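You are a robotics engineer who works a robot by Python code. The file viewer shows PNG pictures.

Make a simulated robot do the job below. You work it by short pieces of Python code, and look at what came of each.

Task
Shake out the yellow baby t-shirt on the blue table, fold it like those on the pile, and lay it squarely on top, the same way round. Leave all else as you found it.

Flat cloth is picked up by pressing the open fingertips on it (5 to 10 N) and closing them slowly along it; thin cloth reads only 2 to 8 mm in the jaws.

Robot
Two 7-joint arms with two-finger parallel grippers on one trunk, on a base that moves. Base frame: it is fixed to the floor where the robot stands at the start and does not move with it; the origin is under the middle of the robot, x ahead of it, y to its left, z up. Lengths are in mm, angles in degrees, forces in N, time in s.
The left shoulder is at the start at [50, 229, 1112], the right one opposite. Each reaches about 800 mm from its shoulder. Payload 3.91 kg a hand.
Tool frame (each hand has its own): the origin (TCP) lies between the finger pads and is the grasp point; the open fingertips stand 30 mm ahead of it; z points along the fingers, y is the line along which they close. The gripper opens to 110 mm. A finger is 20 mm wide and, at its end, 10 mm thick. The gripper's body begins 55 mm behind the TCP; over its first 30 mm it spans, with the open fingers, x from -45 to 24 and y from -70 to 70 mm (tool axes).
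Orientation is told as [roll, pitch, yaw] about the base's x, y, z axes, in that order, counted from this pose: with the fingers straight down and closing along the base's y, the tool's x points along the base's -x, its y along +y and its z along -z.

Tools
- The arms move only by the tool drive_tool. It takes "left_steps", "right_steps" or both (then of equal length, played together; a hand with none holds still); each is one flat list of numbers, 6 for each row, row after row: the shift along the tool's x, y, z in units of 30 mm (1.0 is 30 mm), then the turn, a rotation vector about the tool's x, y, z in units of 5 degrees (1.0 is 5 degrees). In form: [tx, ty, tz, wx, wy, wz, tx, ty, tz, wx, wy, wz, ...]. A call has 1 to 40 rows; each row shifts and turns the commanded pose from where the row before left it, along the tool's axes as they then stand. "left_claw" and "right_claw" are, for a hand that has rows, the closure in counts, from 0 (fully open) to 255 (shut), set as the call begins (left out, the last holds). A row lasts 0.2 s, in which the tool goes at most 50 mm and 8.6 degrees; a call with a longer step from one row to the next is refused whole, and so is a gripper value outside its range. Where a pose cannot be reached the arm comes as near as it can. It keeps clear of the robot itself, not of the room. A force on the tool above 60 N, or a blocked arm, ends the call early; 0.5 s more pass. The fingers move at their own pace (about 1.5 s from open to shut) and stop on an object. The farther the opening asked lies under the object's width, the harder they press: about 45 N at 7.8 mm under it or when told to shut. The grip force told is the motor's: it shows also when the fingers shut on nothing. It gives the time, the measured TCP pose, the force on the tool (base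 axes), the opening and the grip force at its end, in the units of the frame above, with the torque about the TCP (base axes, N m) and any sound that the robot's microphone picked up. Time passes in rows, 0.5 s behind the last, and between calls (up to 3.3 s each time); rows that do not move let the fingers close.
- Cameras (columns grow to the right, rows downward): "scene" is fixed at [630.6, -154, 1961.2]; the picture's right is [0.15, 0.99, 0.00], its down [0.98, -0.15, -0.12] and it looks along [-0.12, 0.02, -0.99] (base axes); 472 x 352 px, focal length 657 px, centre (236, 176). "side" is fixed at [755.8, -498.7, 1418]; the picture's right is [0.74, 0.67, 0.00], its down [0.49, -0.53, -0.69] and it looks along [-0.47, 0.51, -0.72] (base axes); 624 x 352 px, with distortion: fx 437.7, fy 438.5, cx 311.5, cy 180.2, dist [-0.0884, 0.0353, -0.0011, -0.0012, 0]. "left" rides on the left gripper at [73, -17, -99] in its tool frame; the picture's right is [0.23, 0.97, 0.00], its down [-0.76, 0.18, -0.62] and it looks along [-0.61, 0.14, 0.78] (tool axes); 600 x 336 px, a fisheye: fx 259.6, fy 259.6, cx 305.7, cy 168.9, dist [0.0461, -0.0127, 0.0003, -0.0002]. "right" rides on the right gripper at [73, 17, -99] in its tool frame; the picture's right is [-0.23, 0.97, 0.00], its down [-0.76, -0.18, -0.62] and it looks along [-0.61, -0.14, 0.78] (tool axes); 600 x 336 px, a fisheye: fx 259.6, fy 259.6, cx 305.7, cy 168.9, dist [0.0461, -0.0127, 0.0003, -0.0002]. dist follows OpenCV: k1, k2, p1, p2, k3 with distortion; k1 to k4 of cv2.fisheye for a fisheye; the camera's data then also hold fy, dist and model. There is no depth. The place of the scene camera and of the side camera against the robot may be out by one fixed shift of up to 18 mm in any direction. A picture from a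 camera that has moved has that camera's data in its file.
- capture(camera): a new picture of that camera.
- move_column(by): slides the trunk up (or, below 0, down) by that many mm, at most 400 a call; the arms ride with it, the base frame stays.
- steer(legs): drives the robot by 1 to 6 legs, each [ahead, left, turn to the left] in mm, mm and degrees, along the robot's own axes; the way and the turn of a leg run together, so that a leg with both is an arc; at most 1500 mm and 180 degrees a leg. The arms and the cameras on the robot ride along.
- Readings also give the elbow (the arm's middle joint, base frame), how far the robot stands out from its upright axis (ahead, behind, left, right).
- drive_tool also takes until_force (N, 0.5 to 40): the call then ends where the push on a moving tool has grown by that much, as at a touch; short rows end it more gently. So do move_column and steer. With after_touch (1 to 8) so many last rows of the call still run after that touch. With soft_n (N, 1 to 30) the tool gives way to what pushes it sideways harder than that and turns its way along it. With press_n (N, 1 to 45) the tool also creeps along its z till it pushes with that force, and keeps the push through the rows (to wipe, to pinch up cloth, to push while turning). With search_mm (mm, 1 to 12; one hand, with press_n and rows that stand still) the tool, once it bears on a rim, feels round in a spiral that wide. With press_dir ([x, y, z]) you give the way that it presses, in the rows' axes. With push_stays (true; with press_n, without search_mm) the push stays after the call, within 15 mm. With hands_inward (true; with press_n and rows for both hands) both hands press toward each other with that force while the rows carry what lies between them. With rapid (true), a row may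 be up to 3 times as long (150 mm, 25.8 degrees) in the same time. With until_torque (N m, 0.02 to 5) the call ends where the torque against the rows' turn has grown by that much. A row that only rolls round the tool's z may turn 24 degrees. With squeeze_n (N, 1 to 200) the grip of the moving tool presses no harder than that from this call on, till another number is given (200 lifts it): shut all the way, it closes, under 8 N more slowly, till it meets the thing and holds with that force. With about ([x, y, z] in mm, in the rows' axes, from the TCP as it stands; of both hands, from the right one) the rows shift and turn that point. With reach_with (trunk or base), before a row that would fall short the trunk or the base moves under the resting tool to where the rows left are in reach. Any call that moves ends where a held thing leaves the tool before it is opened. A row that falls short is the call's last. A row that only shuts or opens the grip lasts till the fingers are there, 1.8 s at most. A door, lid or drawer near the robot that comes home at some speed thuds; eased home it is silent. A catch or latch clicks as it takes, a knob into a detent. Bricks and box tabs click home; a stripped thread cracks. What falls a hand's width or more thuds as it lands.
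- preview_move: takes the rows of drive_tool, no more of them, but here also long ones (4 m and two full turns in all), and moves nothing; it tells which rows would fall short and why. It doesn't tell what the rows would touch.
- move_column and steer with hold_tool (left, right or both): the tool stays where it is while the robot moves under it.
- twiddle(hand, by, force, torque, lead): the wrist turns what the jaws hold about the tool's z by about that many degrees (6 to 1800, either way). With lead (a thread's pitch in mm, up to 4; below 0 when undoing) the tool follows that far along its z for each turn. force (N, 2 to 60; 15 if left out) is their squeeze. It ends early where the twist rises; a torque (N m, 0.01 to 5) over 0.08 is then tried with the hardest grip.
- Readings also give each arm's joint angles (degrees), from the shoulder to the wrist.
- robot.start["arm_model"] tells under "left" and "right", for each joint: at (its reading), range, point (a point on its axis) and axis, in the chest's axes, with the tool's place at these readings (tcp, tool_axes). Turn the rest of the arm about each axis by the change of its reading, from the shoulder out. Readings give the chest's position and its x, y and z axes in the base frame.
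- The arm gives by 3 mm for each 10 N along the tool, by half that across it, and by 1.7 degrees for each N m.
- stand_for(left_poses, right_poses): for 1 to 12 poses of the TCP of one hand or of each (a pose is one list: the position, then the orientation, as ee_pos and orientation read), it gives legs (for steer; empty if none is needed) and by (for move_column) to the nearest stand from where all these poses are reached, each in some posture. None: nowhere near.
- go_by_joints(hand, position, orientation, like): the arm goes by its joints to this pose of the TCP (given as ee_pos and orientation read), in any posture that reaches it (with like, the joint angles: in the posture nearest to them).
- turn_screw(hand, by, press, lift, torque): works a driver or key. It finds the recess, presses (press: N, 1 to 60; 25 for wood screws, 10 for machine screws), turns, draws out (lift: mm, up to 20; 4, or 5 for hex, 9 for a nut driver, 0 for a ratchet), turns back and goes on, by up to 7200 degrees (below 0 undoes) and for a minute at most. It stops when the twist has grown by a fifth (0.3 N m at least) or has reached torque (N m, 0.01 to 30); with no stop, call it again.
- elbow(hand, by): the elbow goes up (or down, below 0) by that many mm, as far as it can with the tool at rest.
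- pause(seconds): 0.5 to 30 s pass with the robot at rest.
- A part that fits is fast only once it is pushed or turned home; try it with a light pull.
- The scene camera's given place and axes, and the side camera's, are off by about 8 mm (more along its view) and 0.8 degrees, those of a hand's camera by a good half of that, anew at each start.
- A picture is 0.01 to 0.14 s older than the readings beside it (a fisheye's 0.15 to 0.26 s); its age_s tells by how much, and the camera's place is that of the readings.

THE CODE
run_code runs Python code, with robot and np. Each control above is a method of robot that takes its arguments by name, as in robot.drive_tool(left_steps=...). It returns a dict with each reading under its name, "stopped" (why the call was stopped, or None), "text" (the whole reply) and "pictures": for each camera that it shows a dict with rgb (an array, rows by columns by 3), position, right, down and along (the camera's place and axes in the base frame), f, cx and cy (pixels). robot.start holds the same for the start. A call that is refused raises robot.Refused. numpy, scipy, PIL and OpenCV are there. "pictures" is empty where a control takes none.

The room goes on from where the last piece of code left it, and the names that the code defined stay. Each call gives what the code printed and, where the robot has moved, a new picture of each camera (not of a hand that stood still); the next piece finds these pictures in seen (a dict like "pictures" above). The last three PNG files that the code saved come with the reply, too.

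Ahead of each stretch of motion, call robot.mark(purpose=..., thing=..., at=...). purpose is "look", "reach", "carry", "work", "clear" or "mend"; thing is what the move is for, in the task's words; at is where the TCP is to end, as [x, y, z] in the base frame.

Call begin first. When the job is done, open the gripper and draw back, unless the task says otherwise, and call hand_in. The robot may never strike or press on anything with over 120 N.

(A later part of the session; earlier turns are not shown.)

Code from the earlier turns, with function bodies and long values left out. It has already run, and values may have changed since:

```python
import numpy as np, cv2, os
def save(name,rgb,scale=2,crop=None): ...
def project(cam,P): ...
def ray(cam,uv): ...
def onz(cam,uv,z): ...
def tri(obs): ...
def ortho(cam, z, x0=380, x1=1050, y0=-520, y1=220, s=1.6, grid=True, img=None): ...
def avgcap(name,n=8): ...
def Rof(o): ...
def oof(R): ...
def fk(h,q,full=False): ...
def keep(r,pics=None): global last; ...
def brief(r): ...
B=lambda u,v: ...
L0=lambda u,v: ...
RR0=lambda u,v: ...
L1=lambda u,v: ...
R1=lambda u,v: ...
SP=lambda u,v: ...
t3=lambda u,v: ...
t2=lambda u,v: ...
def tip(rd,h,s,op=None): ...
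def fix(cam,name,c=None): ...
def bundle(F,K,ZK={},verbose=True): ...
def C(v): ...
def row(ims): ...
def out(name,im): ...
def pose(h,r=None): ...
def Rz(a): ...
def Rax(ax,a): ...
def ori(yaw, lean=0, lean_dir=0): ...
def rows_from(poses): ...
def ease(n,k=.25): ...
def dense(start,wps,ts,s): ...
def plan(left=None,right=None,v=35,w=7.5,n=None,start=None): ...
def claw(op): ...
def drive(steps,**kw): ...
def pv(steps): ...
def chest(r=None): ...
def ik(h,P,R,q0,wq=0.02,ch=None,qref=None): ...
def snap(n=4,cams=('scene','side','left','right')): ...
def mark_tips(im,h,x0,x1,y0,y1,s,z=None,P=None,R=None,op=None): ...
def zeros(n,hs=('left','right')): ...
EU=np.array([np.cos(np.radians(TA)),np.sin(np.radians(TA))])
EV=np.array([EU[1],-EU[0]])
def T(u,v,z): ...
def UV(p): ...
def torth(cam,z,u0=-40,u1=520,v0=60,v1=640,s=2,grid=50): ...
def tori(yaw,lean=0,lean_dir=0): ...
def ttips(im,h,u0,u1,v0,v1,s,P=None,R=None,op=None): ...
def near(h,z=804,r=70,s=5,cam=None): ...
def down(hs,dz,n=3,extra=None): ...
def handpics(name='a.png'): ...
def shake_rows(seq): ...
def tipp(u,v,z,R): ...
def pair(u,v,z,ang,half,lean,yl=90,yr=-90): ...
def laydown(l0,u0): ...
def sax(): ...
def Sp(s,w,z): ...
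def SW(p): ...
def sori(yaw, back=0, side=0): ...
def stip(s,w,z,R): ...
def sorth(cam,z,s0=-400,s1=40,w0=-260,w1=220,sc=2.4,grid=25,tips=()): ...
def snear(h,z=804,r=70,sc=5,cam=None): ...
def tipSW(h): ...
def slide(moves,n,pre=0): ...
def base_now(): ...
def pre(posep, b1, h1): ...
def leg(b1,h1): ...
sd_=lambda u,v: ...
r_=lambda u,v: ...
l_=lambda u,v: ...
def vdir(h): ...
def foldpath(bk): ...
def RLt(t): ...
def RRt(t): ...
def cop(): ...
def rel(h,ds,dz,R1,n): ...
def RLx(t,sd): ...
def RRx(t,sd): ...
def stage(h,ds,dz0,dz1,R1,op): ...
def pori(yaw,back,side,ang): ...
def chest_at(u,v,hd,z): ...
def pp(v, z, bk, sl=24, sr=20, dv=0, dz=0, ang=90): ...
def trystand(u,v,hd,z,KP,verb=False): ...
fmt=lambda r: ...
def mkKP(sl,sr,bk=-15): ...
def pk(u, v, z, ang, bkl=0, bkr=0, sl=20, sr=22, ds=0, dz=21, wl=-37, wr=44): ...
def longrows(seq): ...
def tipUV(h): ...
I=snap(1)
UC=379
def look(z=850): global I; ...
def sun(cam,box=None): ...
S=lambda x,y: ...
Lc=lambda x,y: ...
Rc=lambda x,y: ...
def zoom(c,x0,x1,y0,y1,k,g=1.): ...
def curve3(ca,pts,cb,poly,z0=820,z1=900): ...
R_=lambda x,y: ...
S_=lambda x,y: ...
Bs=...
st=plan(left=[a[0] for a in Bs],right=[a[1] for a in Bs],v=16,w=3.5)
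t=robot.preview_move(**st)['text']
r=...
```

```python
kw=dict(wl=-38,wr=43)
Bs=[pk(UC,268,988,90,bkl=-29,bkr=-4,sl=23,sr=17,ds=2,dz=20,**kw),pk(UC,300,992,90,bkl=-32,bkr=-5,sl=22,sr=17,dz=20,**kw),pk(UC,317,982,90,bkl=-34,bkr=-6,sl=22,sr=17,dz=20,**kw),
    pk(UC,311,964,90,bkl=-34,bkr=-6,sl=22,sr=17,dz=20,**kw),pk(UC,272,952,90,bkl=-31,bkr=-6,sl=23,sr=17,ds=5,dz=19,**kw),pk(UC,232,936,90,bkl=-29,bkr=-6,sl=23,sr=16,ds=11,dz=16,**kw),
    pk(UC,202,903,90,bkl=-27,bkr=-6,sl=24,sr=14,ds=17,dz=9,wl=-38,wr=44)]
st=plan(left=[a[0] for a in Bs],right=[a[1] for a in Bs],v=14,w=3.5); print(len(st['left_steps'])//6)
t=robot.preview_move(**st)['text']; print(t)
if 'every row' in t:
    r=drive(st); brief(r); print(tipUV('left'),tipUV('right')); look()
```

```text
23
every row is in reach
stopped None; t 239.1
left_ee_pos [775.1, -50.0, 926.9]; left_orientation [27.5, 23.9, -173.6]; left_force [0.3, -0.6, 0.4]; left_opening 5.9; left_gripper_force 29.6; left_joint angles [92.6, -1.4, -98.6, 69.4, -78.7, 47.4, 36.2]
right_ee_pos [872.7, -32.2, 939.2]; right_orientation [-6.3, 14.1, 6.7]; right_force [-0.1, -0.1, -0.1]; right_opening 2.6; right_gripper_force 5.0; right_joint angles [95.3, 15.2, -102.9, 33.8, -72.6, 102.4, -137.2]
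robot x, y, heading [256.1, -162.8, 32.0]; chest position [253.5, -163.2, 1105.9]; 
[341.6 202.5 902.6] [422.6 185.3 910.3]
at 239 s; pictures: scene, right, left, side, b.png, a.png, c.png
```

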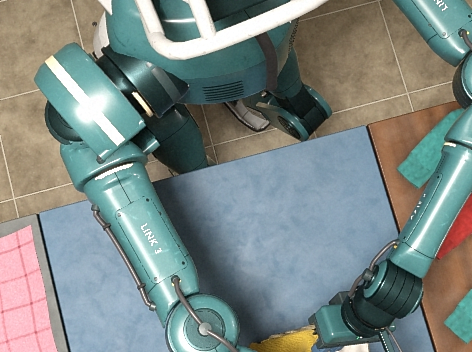

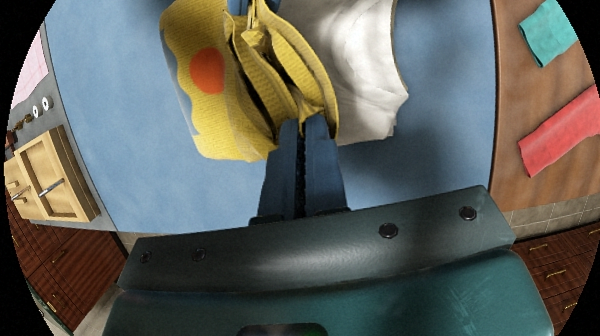

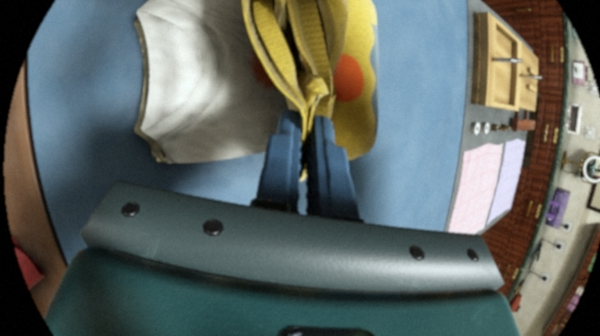

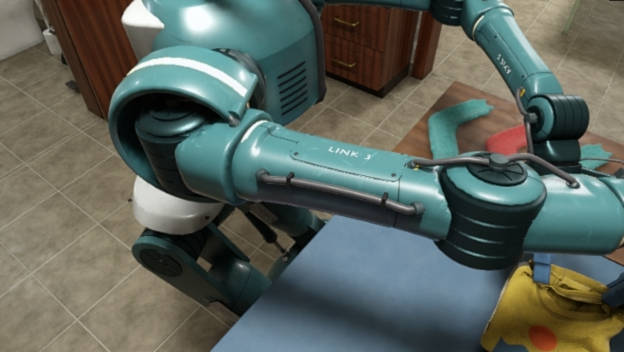

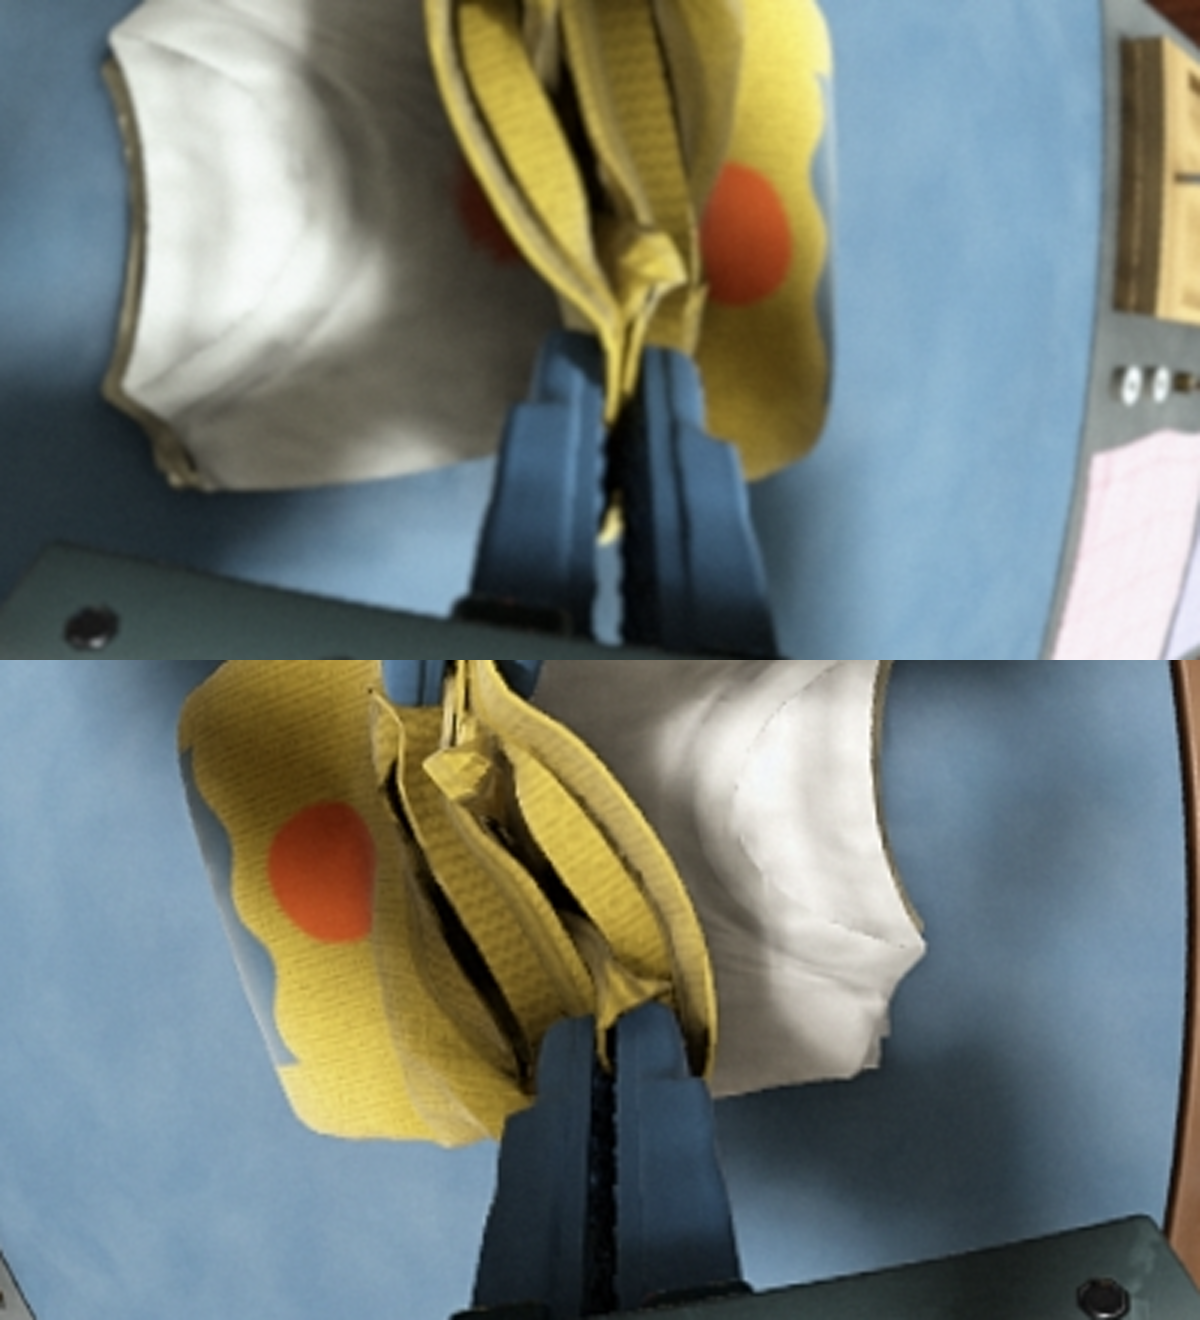

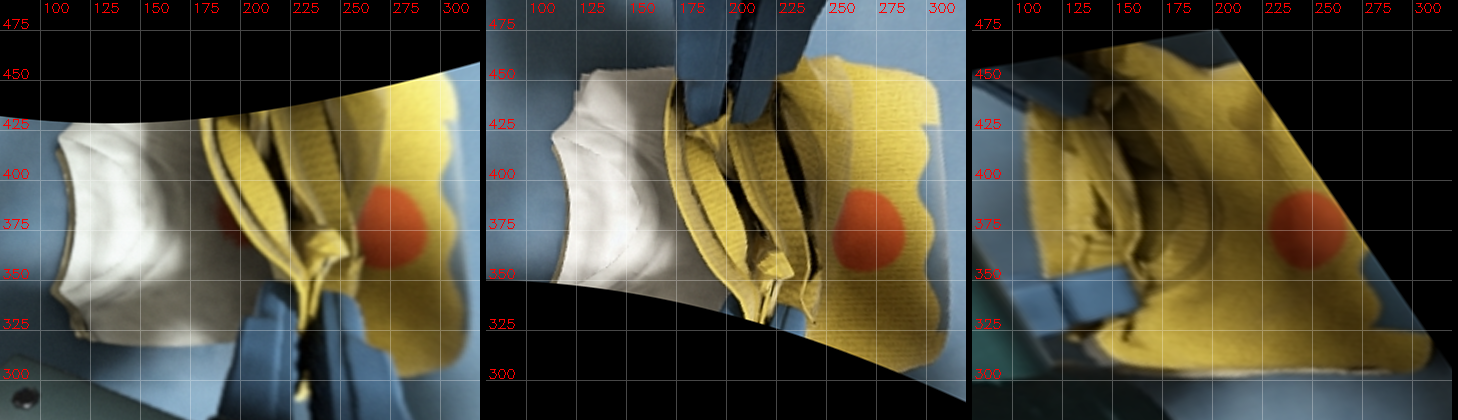

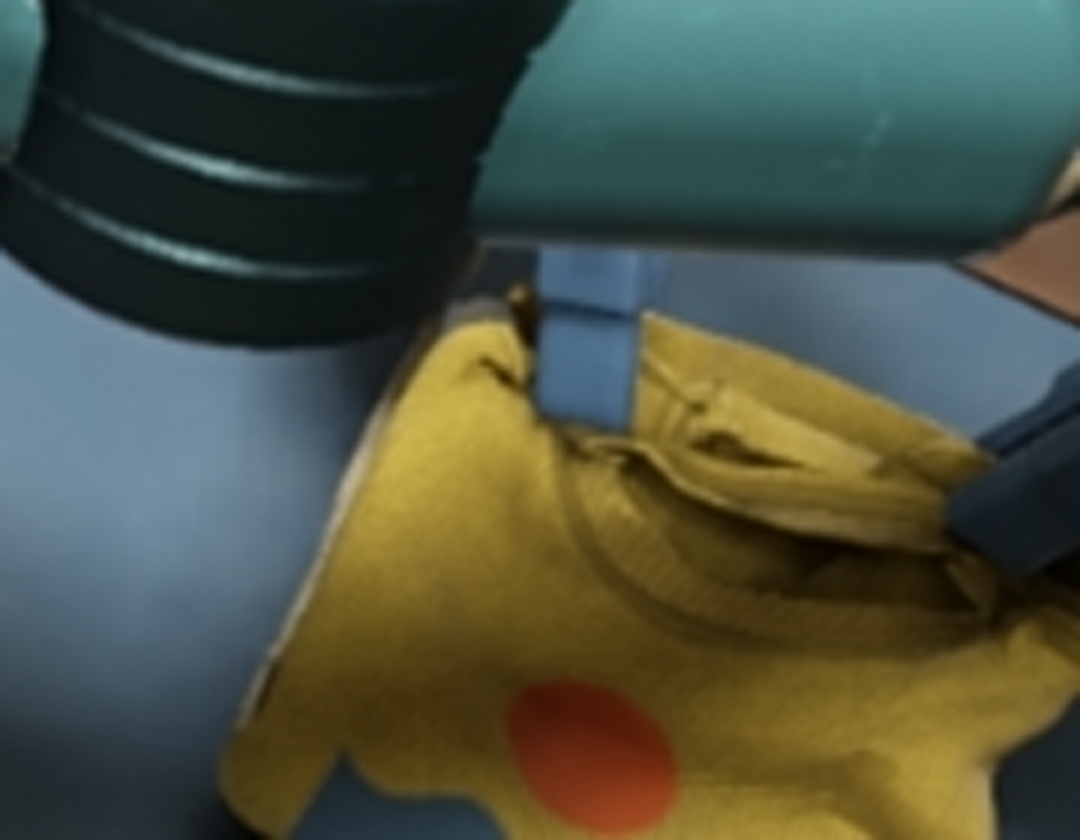

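```python
UC=383.5
Bs=[pk(UC,190,880,90,bkl=-26,bkr=-8,sl=24,sr=13,ds=20,dz=4,wl=-38,wr=44),pk(UC,185,860,90,bkl=-25,bkr=-9,sl=24,sr=12,ds=21,dz=0,wl=-38,wr=44)]
st=plan(left=[a[0] for a in Bs],right=[a[1] for a in Bs],v=12,w=3.5); print(len(st['left_steps'])//6)
t=robot.preview_move(**st)['text']; print(t)
def sunpos():
    o=[(I['left'],sun(I['left'],(0,170,315,520))[0]),(I['right'],sun(I['right'],(30,190,60,240))[0]),(I['side'],sun(I['side'],(280,352,510,600))[0])]
    P,e=tri(o); print('sun',UV(P),e)
if 'every row' in t:
    r=drive(st); brief(r); print(tipUV('left'),tipUV('right')); look(855); sunpos()
```

```text
6
every row is in reach
stopped None; t 240.9
left_ee_pos [776.5, -32.0, 883.7]; left_orientation [25.8, 23.9, -172.5]; left_force [-1.4, 2.7, -2.1]; left_opening 5.9; left_gripper_force 28.2; left_joint angles [89.2, -0.7, -101.8, 68.5, -81.7, 44.3, 36.5]
right_ee_pos [874.3, -9.8, 891.3]; right_orientation [-7.9, 12.7, 6.9]; right_force [1.5, -2.7, 3.7]; right_opening 2.6; right_gripper_force 5.4; right_joint angles [89.4, 5.5, -104.4, 18.7, -75.0, 99.7, -143.1]
robot x, y, heading [256.1, -162.8, 32.0]; chest position [253.3, -163.2, 1105.9]; 
[345.5 183.8 859. ] [427.5 164.1 862.3]
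sun [371.5 248.  866.3] [array([ 0. , -3.2]), array([-0.7,  1.3]), array([-2.1, -1.3])]
at 241 s; pictures: scene, right, left, side, b.png, a.png, c.png
```

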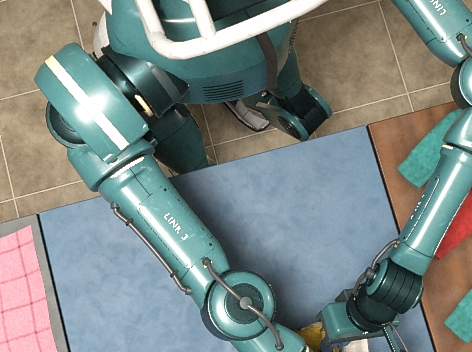

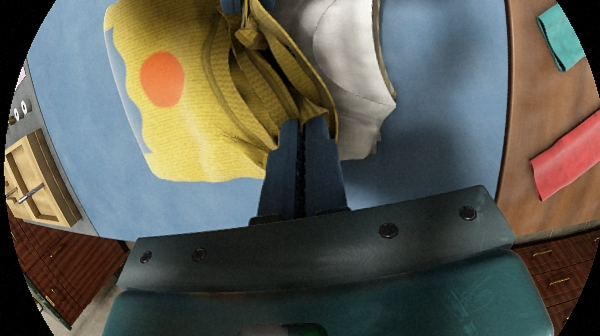

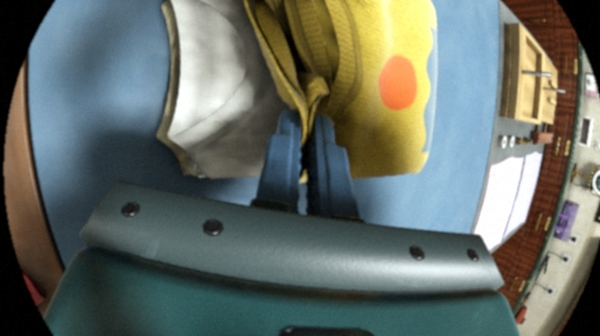

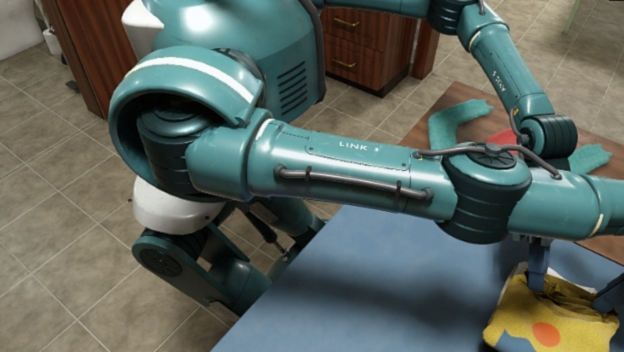

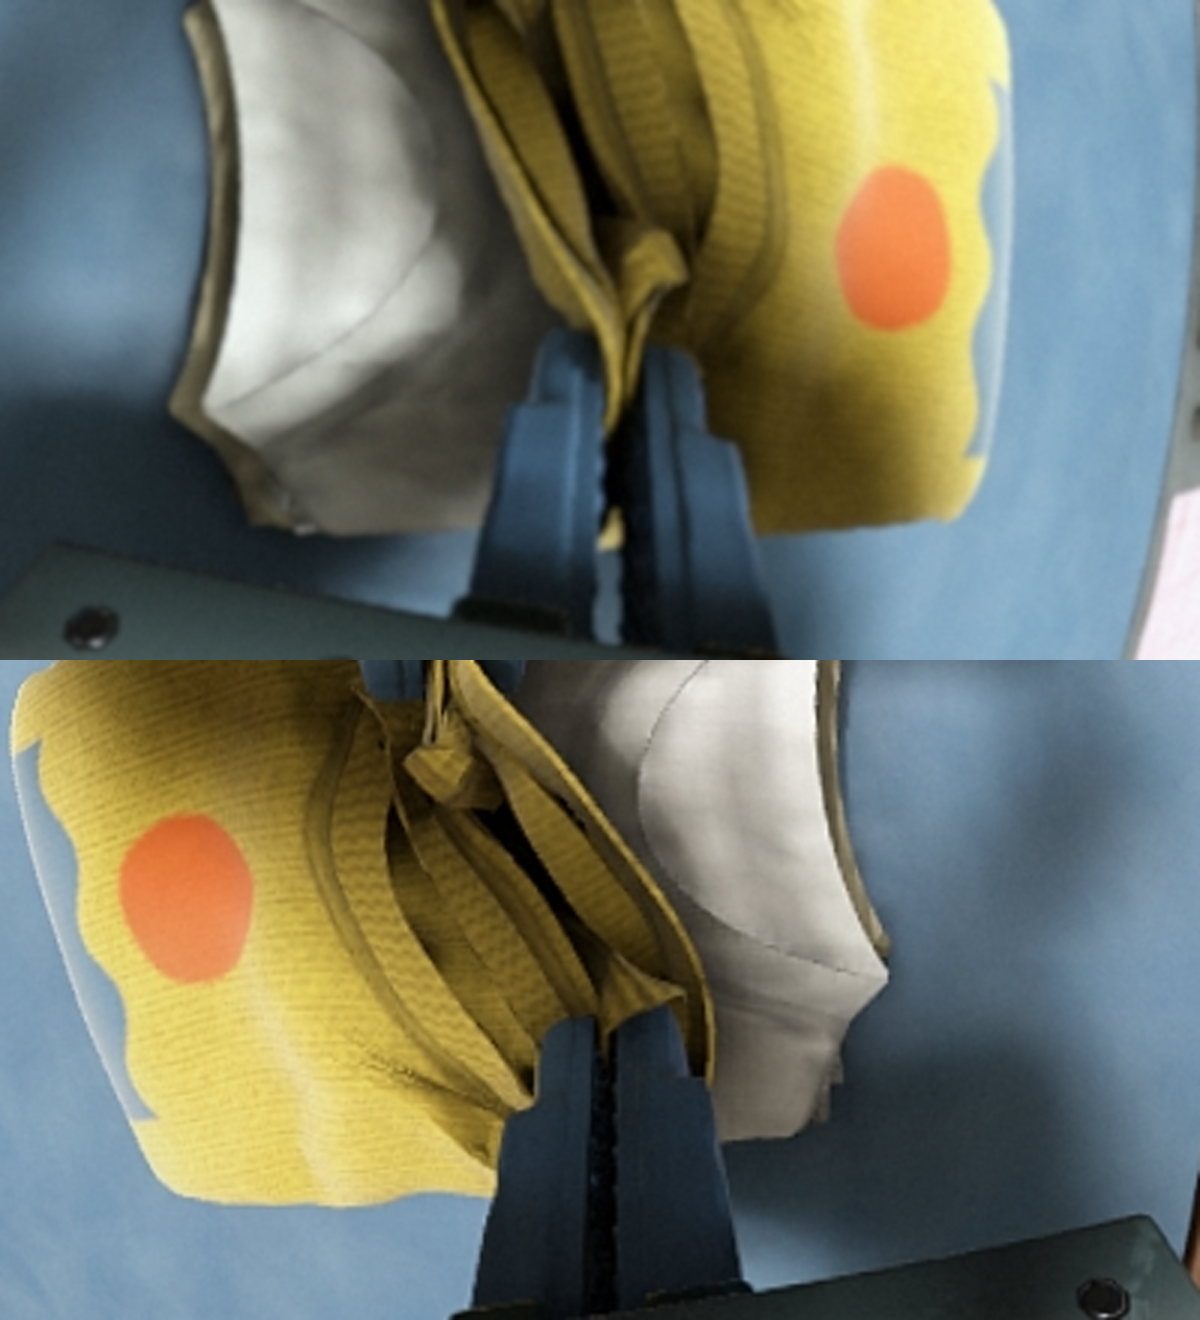

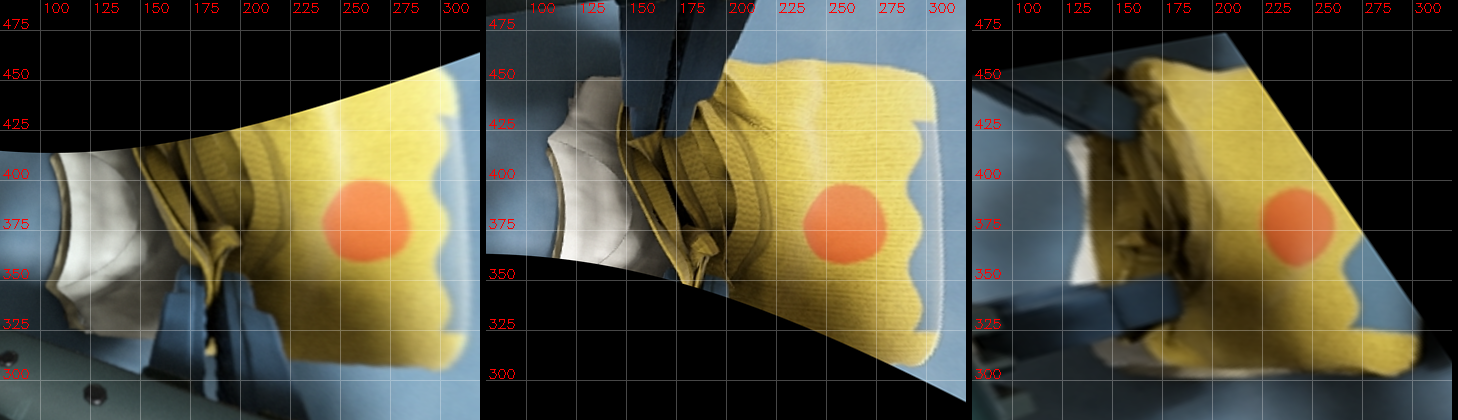

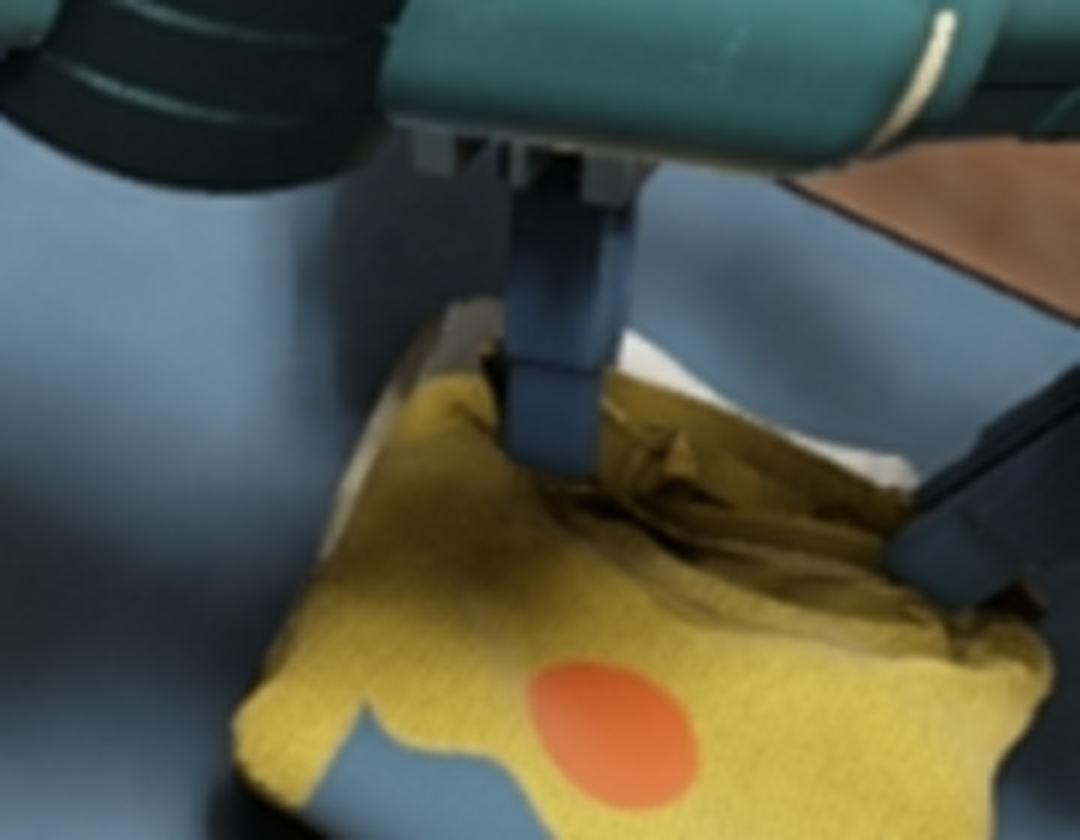

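```python
def camc(h,P):
    p,R=P; s=-1 if h=='left' else 1
    return p+R@(np.array([73,17*s,-99.])-15*np.array([-.61,-.14*s,.78]))
def gap(pp_): d=camc('right',pp_[1])-camc('left',pp_[0]); return round(np.linalg.norm(d),1),np.round([d[:2]@EU,d[:2]@EV,d[2]])
print('now',gap((pose('left'),pose('right'))))
print('t213',gap(pk(379,160,862,90,bkl=-27,bkr=-3,sl=24,sr=11,ds=21,dz=1,wr=43)))
print('t222',gap(pk(379,136,858,90,bkl=-10,bkr=5,sl=27,sr=12,ds=19,dz=1,wl=-38,wr=44)))
print('t223',gap(pk(379,153,856,90,bkl=-20,bkr=-1,sl=25,sr=12,ds=21,dz=1,wl=-38,wr=45)))
UC=384
S1=[pk(UC,176,859,90,bkl=-23,bkr=-3,sl=29,sr=12,ds=20,dz=1,wl=-39,wr=44),pk(UC,160,857,90,bkl=-15,bkr=3,sl=31,sr=12,ds=17,dz=0,wl=-40,wr=44),pk(UC,142,855,90,bkl=-8,bkr=8,sl=32,sr=12,ds=13,dz=-1,wl=-41,wr=43),
    pk(UC,120,851,90,bkl=-3,bkr=12,sl=32,sr=12,ds=8,dz=-2,wl=-42,wr=42),pk(UC,100,848,90,bkl=0,bkr=15,sl=32,sr=12,ds=4,dz=-2,wl=-42,wr=42)]
for s_ in S1: print(gap(s_))
pv(longrows(S1))
```

```text
now (np.float64(25.8), array([ 6., 21., 13.]))
t213 (np.float64(36.2), array([-2., 33., 14.]))
t222 (np.float64(26.1), array([19., 17., -1.]))
t223 (np.float64(26.6), array([10., 24.,  7.]))
(np.float64(33.3), array([19., 26.,  8.]))
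(np.float64(39.9), array([30., 26.,  1.]))
(np.float64(44.7), array([36., 26., -4.]))
(np.float64(48.0), array([37., 29., -8.]))
(np.float64(51.2), array([ 38.,  33., -10.]))
5 rows: every row is in reach
at 241 s; pictures: scene, side
```

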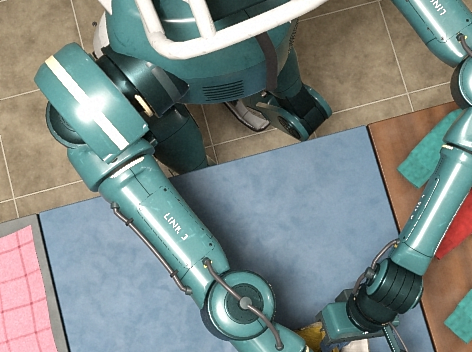

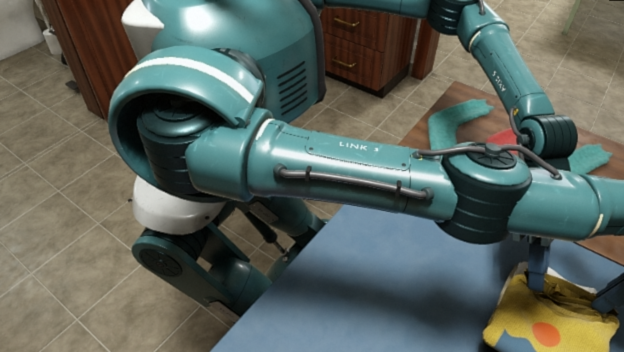

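```python
robot.mark(purpose='work',thing='smooth the top half of the yellow baby t-shirt on the pile',at=[float(x) for x in S1[-1][0][0]])
Bs=S1[:2]
r=drive(plan(left=[a[0] for a in Bs],right=[a[1] for a in Bs],v=9,w=4),left_claw=claw(18),right_claw=claw(16)); print(r['stopped'],last['left_force'],last['right_force'])
Bs=[pk(UC,140,855,90,bkl=-6,bkr=8,sl=32,sr=12,ds=15,dz=-1,wl=-41,wr=43)]
r=drive(plan(left=[a[0] for a in Bs],right=[a[1] for a in Bs],n=3),left_claw=claw(32),right_claw=claw(28)); brief(r); print(tipUV('left'),tipUV('right')); look(855); sunpos()
```

```text
None [0.2, -0.4, 0.7] [-0.3, 0.7, -0.1]
stopped None; t 243.6
left_ee_pos [765.4, 1.4, 880.5]; left_orientation [6.0, 31.9, -173.4]; left_force [0.0, -0.1, 0.5]; left_opening 31.8; left_gripper_force 0.0; left_joint angles [99.1, -2.4, -113.8, 79.0, -104.2, 46.2, 65.6]
right_ee_pos [869.3, 20.6, 883.9]; right_orientation [7.8, 12.0, 6.4]; right_force [-0.1, 0.3, -0.1]; right_opening 27.8; right_gripper_force 0.0; right_joint angles [88.5, 14.7, -97.6, 33.7, -70.2, 87.5, -135.8]
robot x, y, heading [256.1, -162.8, 32.0]; chest position [253.3, -163.2, 1105.9]; 
[342.8 139.6 855.2] [426.3 125.1 854.8]
sun [378.2 251.  861.1] [array([-0.1,  0.1]), array([0.5, 2.7]), array([-1.2, -0.7])]
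at 244 s; pictures: scene, right, left, side, b.png, a.png, c.png
```

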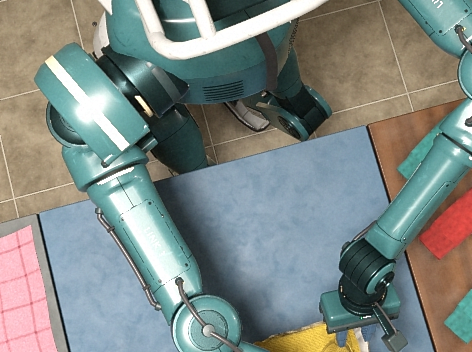

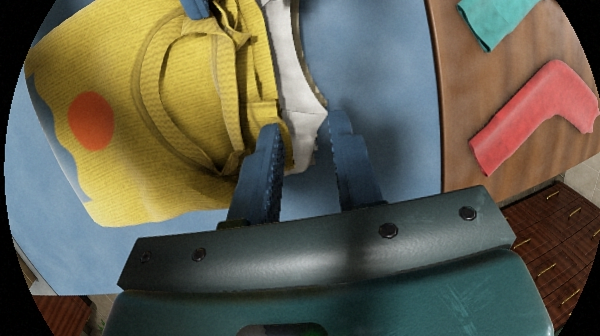

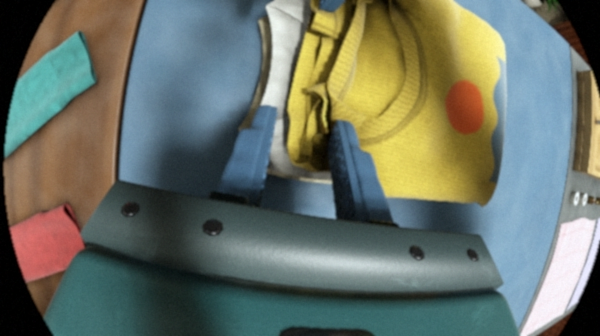

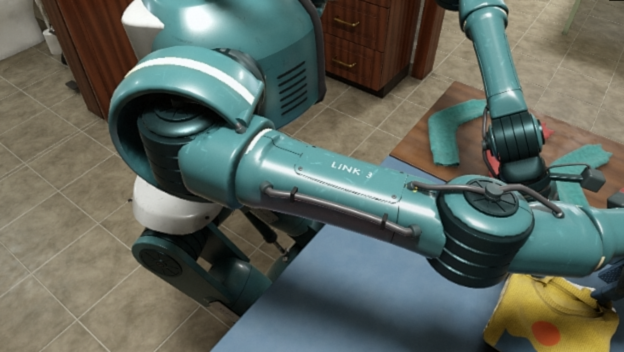

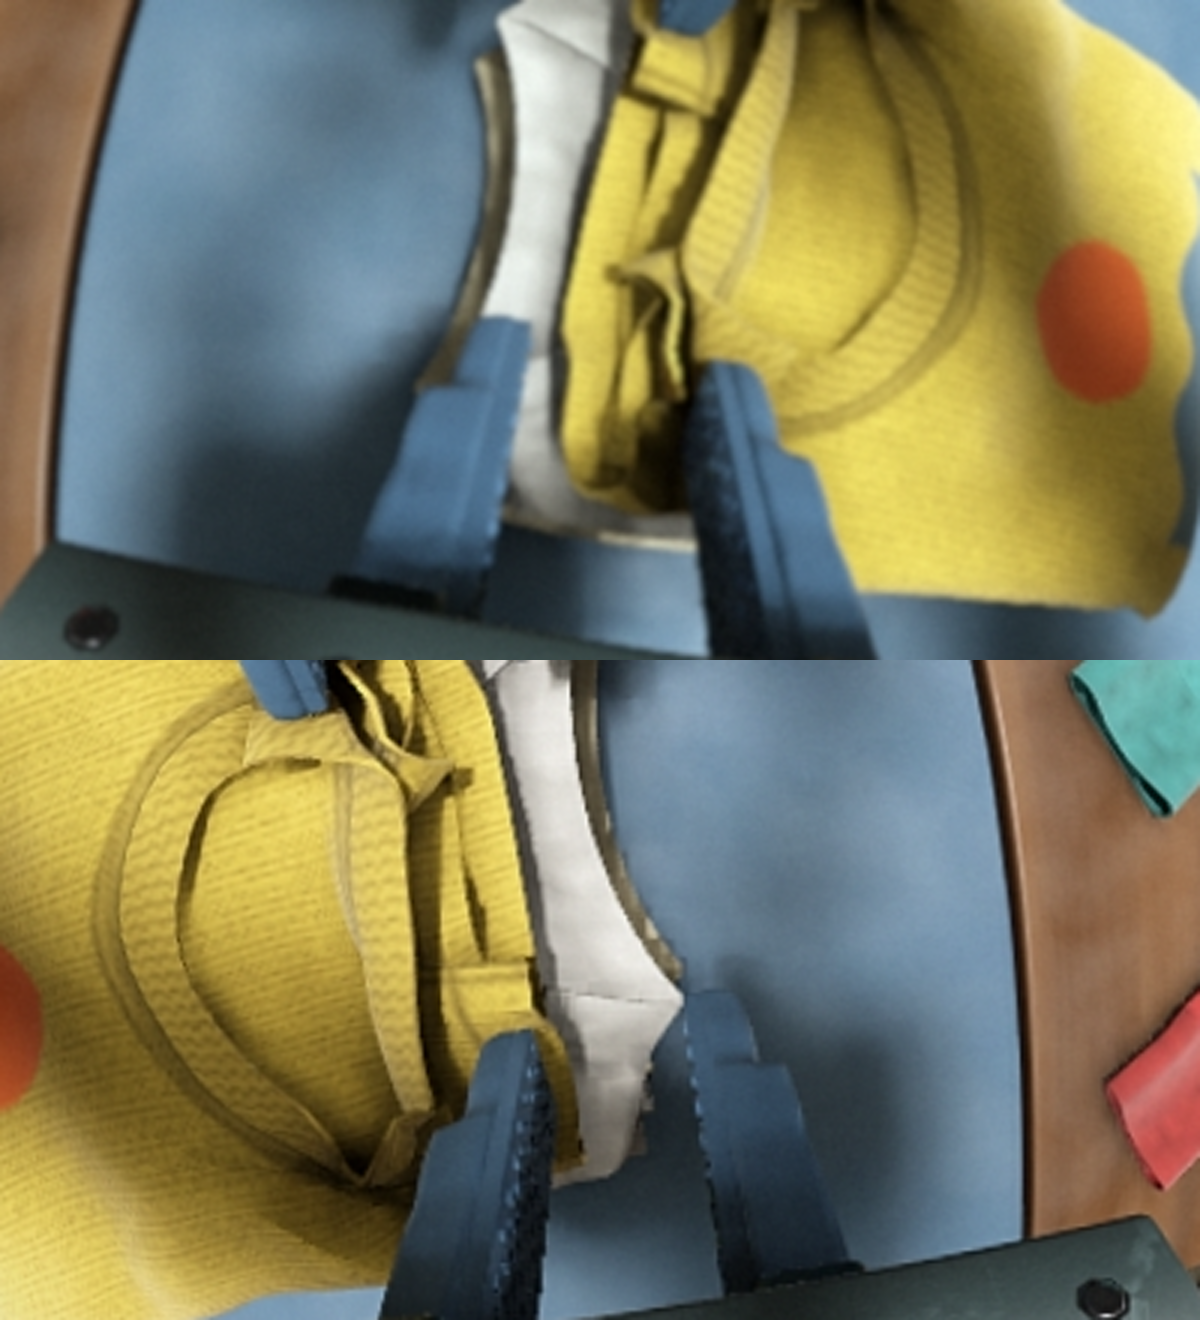

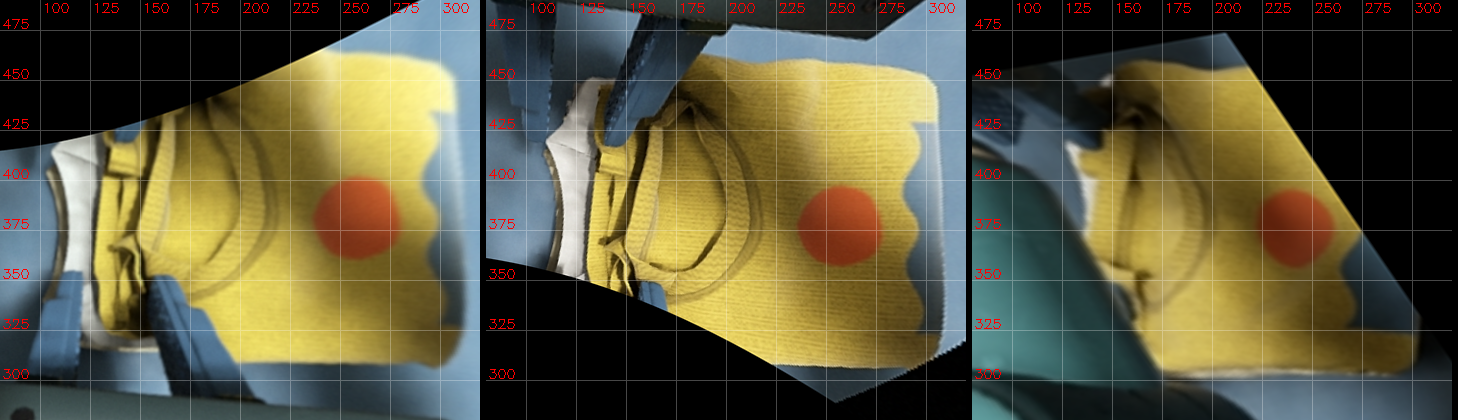

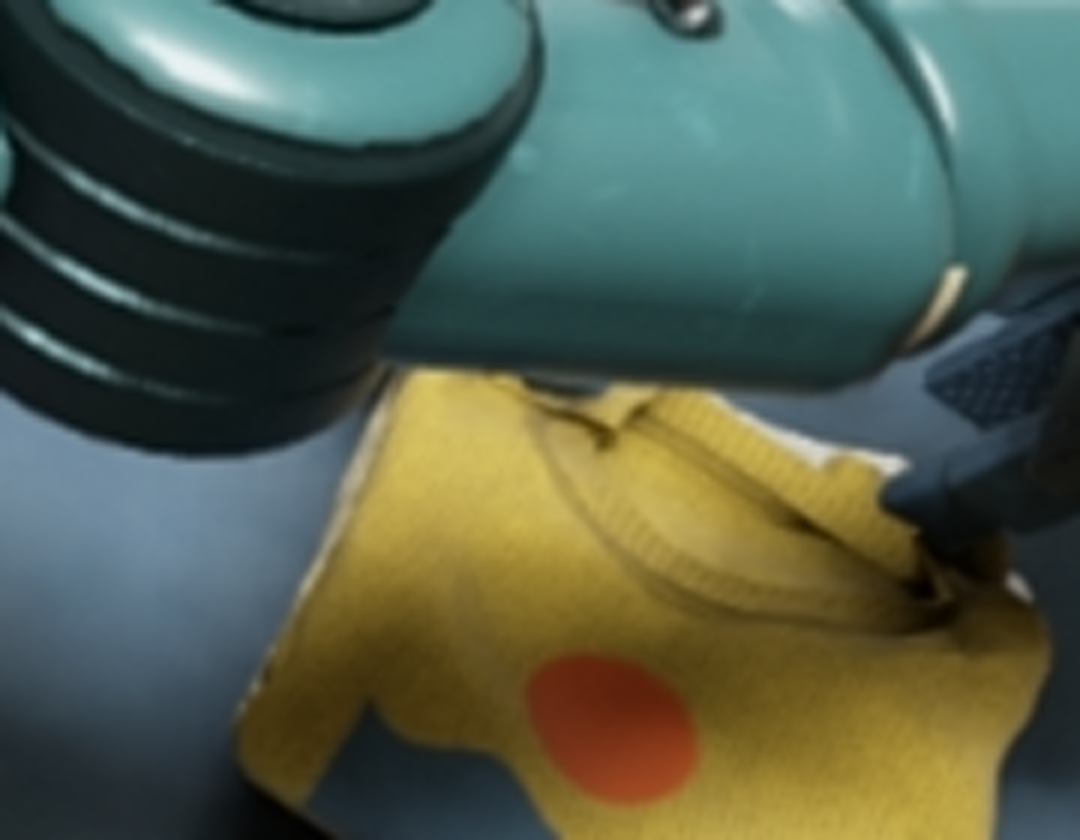

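```python
def hp(h,u,v,z,bk,sd): return tipp(u,v,z,pori(90,bk,-sd,90) if h=='left' else pori(-90,bk,sd,90))
a=[(hp('left',342,146,876,-6,31),hp('right',428,133,876,8,13))]
b=[(hp('left',341,180,878,-4,29),hp('right',430,185,878,6,16)),(hp('left',341,191,864,-2,28),hp('right',431,200,863,4,17)),(hp('left',341,191,848,-2,28),hp('right',431,200,846,4,17))]
c=[(hp('left',345,150,845,0,28),hp('right',435,159,843,4,17))]
for s_ in a+b+c: print(gap(s_))
t=robot.preview_move(**longrows(a+b+c))['text']; print(t)
def go(seq,n=None,v=14,w=4,**kw):
    r=drive(plan(left=[x[0] for x in seq],right=[x[1] for x in seq],v=v,w=w,n=n),**kw)
    print(r['stopped'],tipUV('left'),tipUV('right'),last['left_force'],last['right_force'],last['left_opening'],last['right_opening']); return r
if 'every row' in t:
    robot.mark(purpose='work',thing='smooth the top half of the yellow baby t-shirt on the pile',at=[float(x) for x in c[0][0][0]])
    go(a,n=2); go(b,left_claw=claw(3),right_claw=claw(3)); look(855); sunpos()
```

```text
(np.float64(44.2), array([39., 21., -4.]))
(np.float64(53.7), array([45., 30., -2.]))
(np.float64(51.9), array([46., 24., -4.]))
(np.float64(52.0), array([46., 24., -5.]))
(np.float64(50.4), array([46., 19., -5.]))
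every row is in reach
None [342.3 145.4 875. ] [428.4 132.6 875.4] [0.1, -0.1, 0.3] [-0.3, 0.6, -0.1] 31.8 27.8
None [341.2 191.6 851.7] [431.3 200.6 849.5] [0.3, -0.1, 6.2] [-0.1, 0.0, 7.2] 1.5 3.3
sun [378.5 252.8 870.1] [array([0.1, 2. ]), array([ 0.5, -5.5]), array([2.6, 1.8])]
at 248 s; pictures: scene, right, left, side, b.png, a.png, c.png
```

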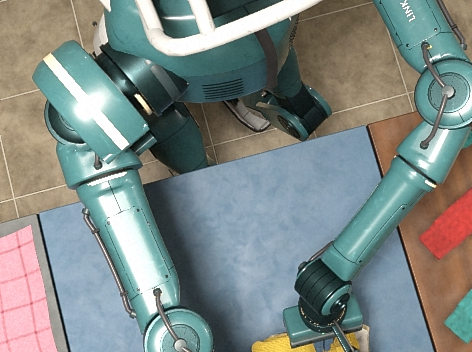

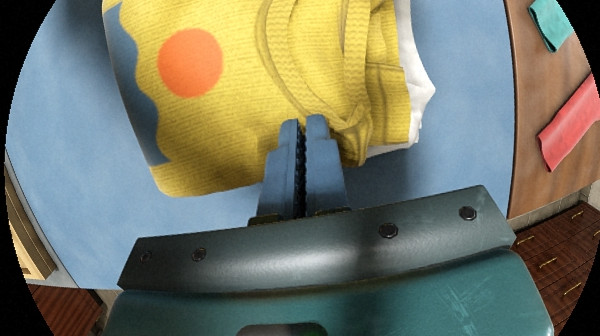

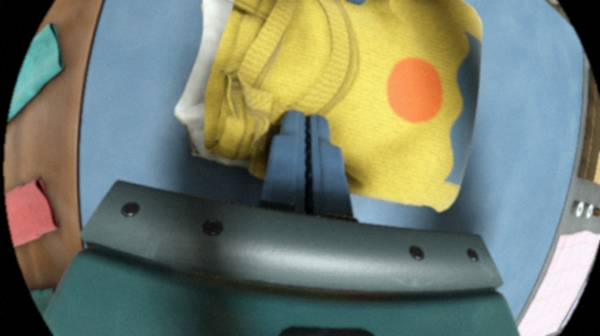

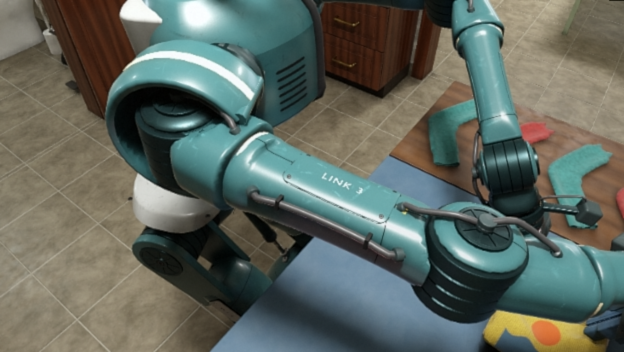

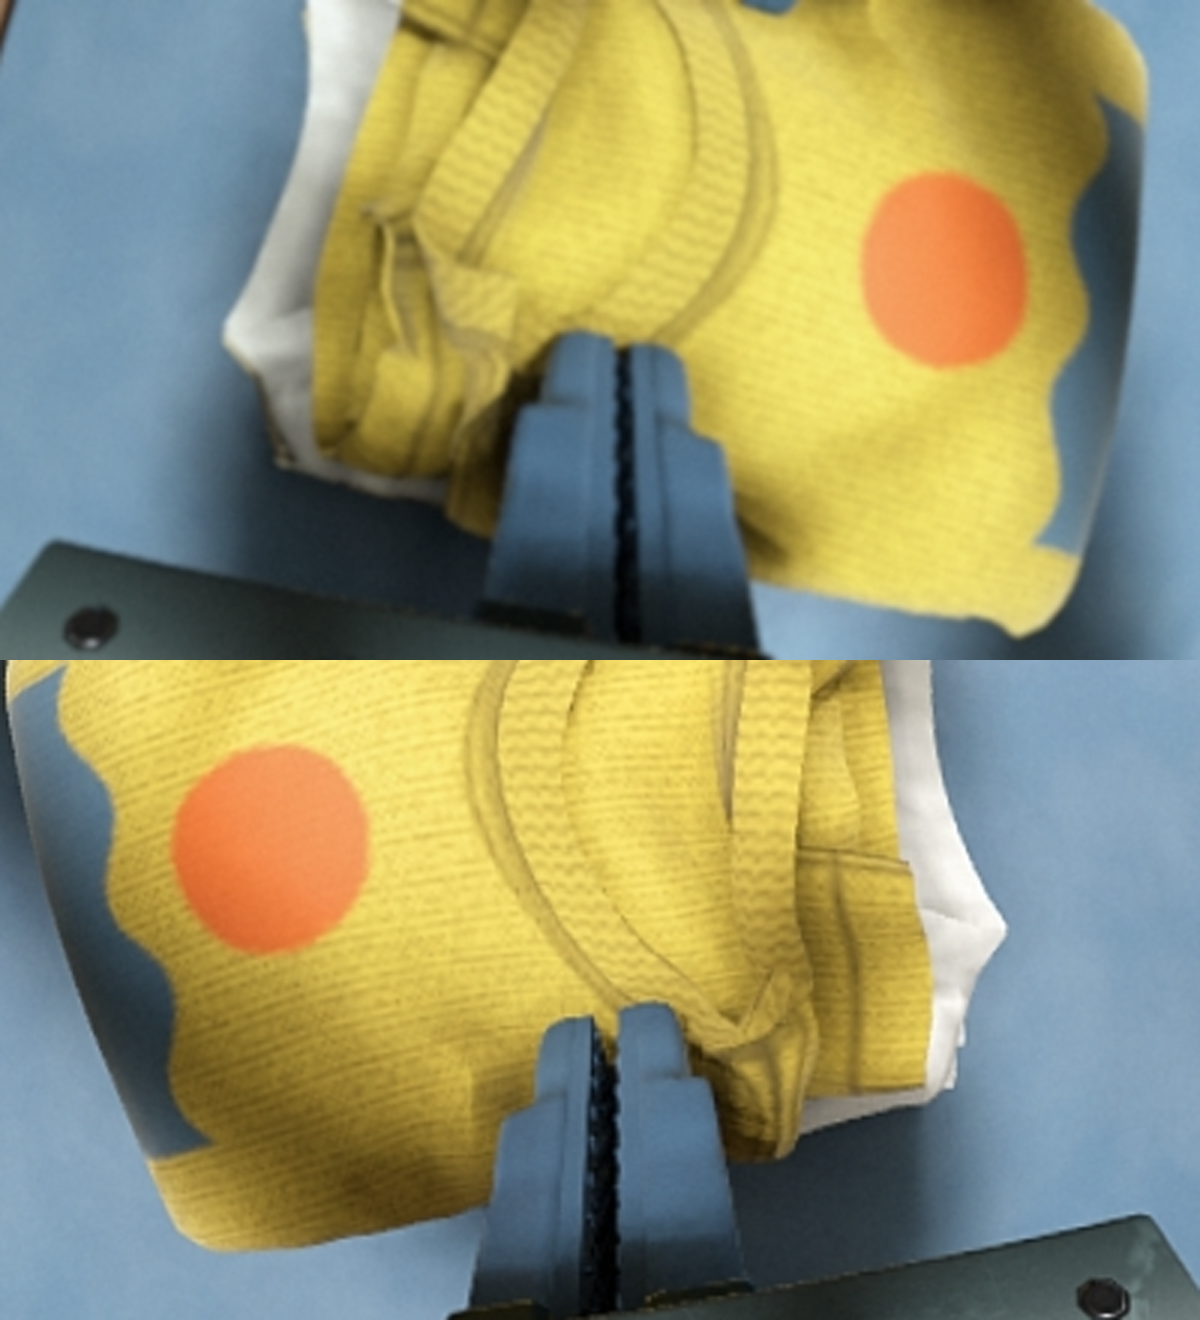

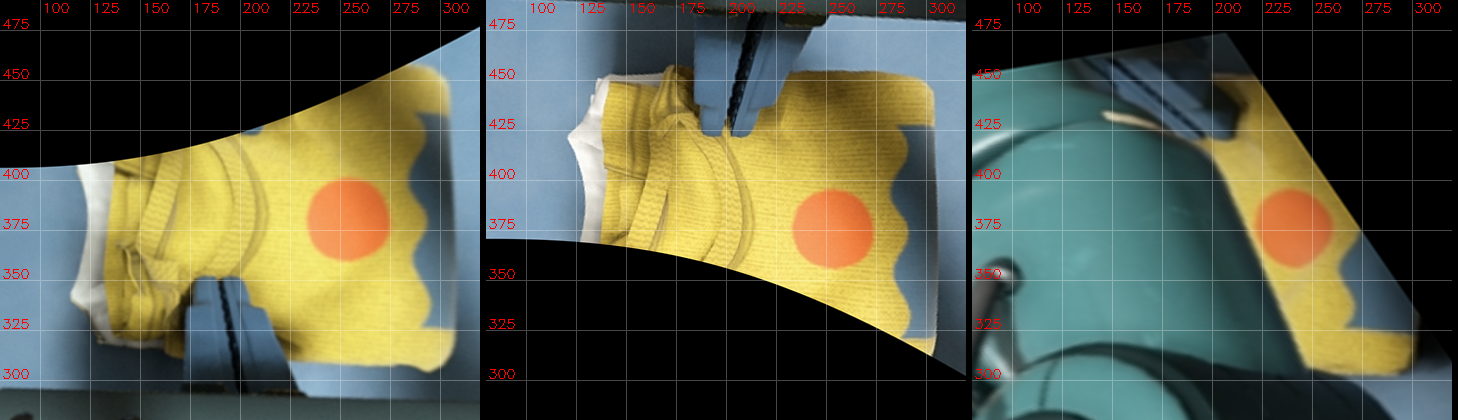

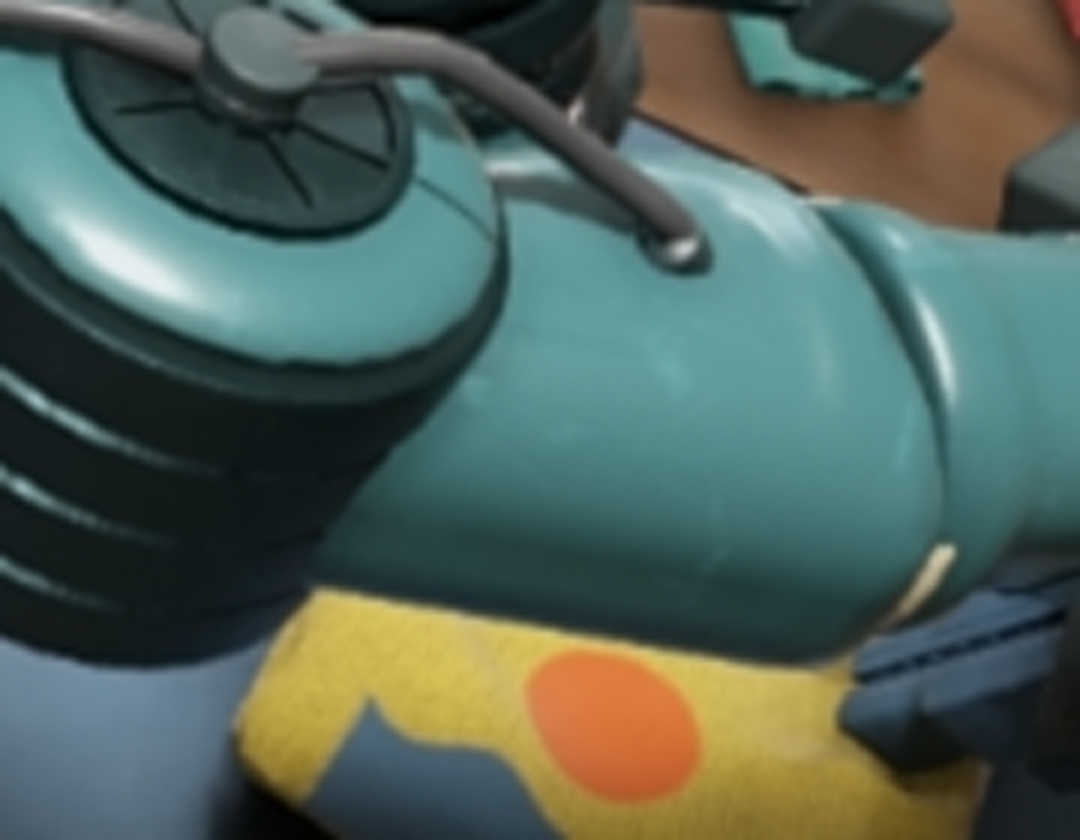

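```python
def shift(dl,dr,n=2,**kw):
    o={}
    for h,d in(('left',dl),('right',dr)):
        if d is None: continue
        p,R=pose(h); dd=np.r_[d[0]*EU+d[1]*EV,d[2]]
        o[h+'_steps']=[float(x) for x in rows_from([(p+dd*a,R) for a in np.linspace(0,1,n+1)]).ravel()]
    r=drive(o,**kw); print(r['stopped'],tipUV('left'),tipUV('right'),last['left_force'],last['right_force']); return r
shift((0,0,6),(0,0,6.3),1)
fl,fr=last['left_force'][2],last['right_force'][2]
if fl<2.5 and fr<2.5:
    shift((1,-13,-1),(1,-13,-1),3); look(855); sunpos()
```

```text
None [341.4 191.3 854.8] [430.9 200.8 852.9] [-0.1, -0.4, 0.6] [0.0, 0.5, 0.6]
None [341.2 179.2 853.6] [432.1 188.  851.8] [0.3, -0.7, 1.5] [-0.2, -0.2, 1.3]
sun [378.6 242.3 868.1] [array([-0.6,  2.8]), array([ 0.1, -3.5]), array([2.5, 1.5])]
at 250 s; pictures: scene, right, left, side, b.png, a.png, c.png
```

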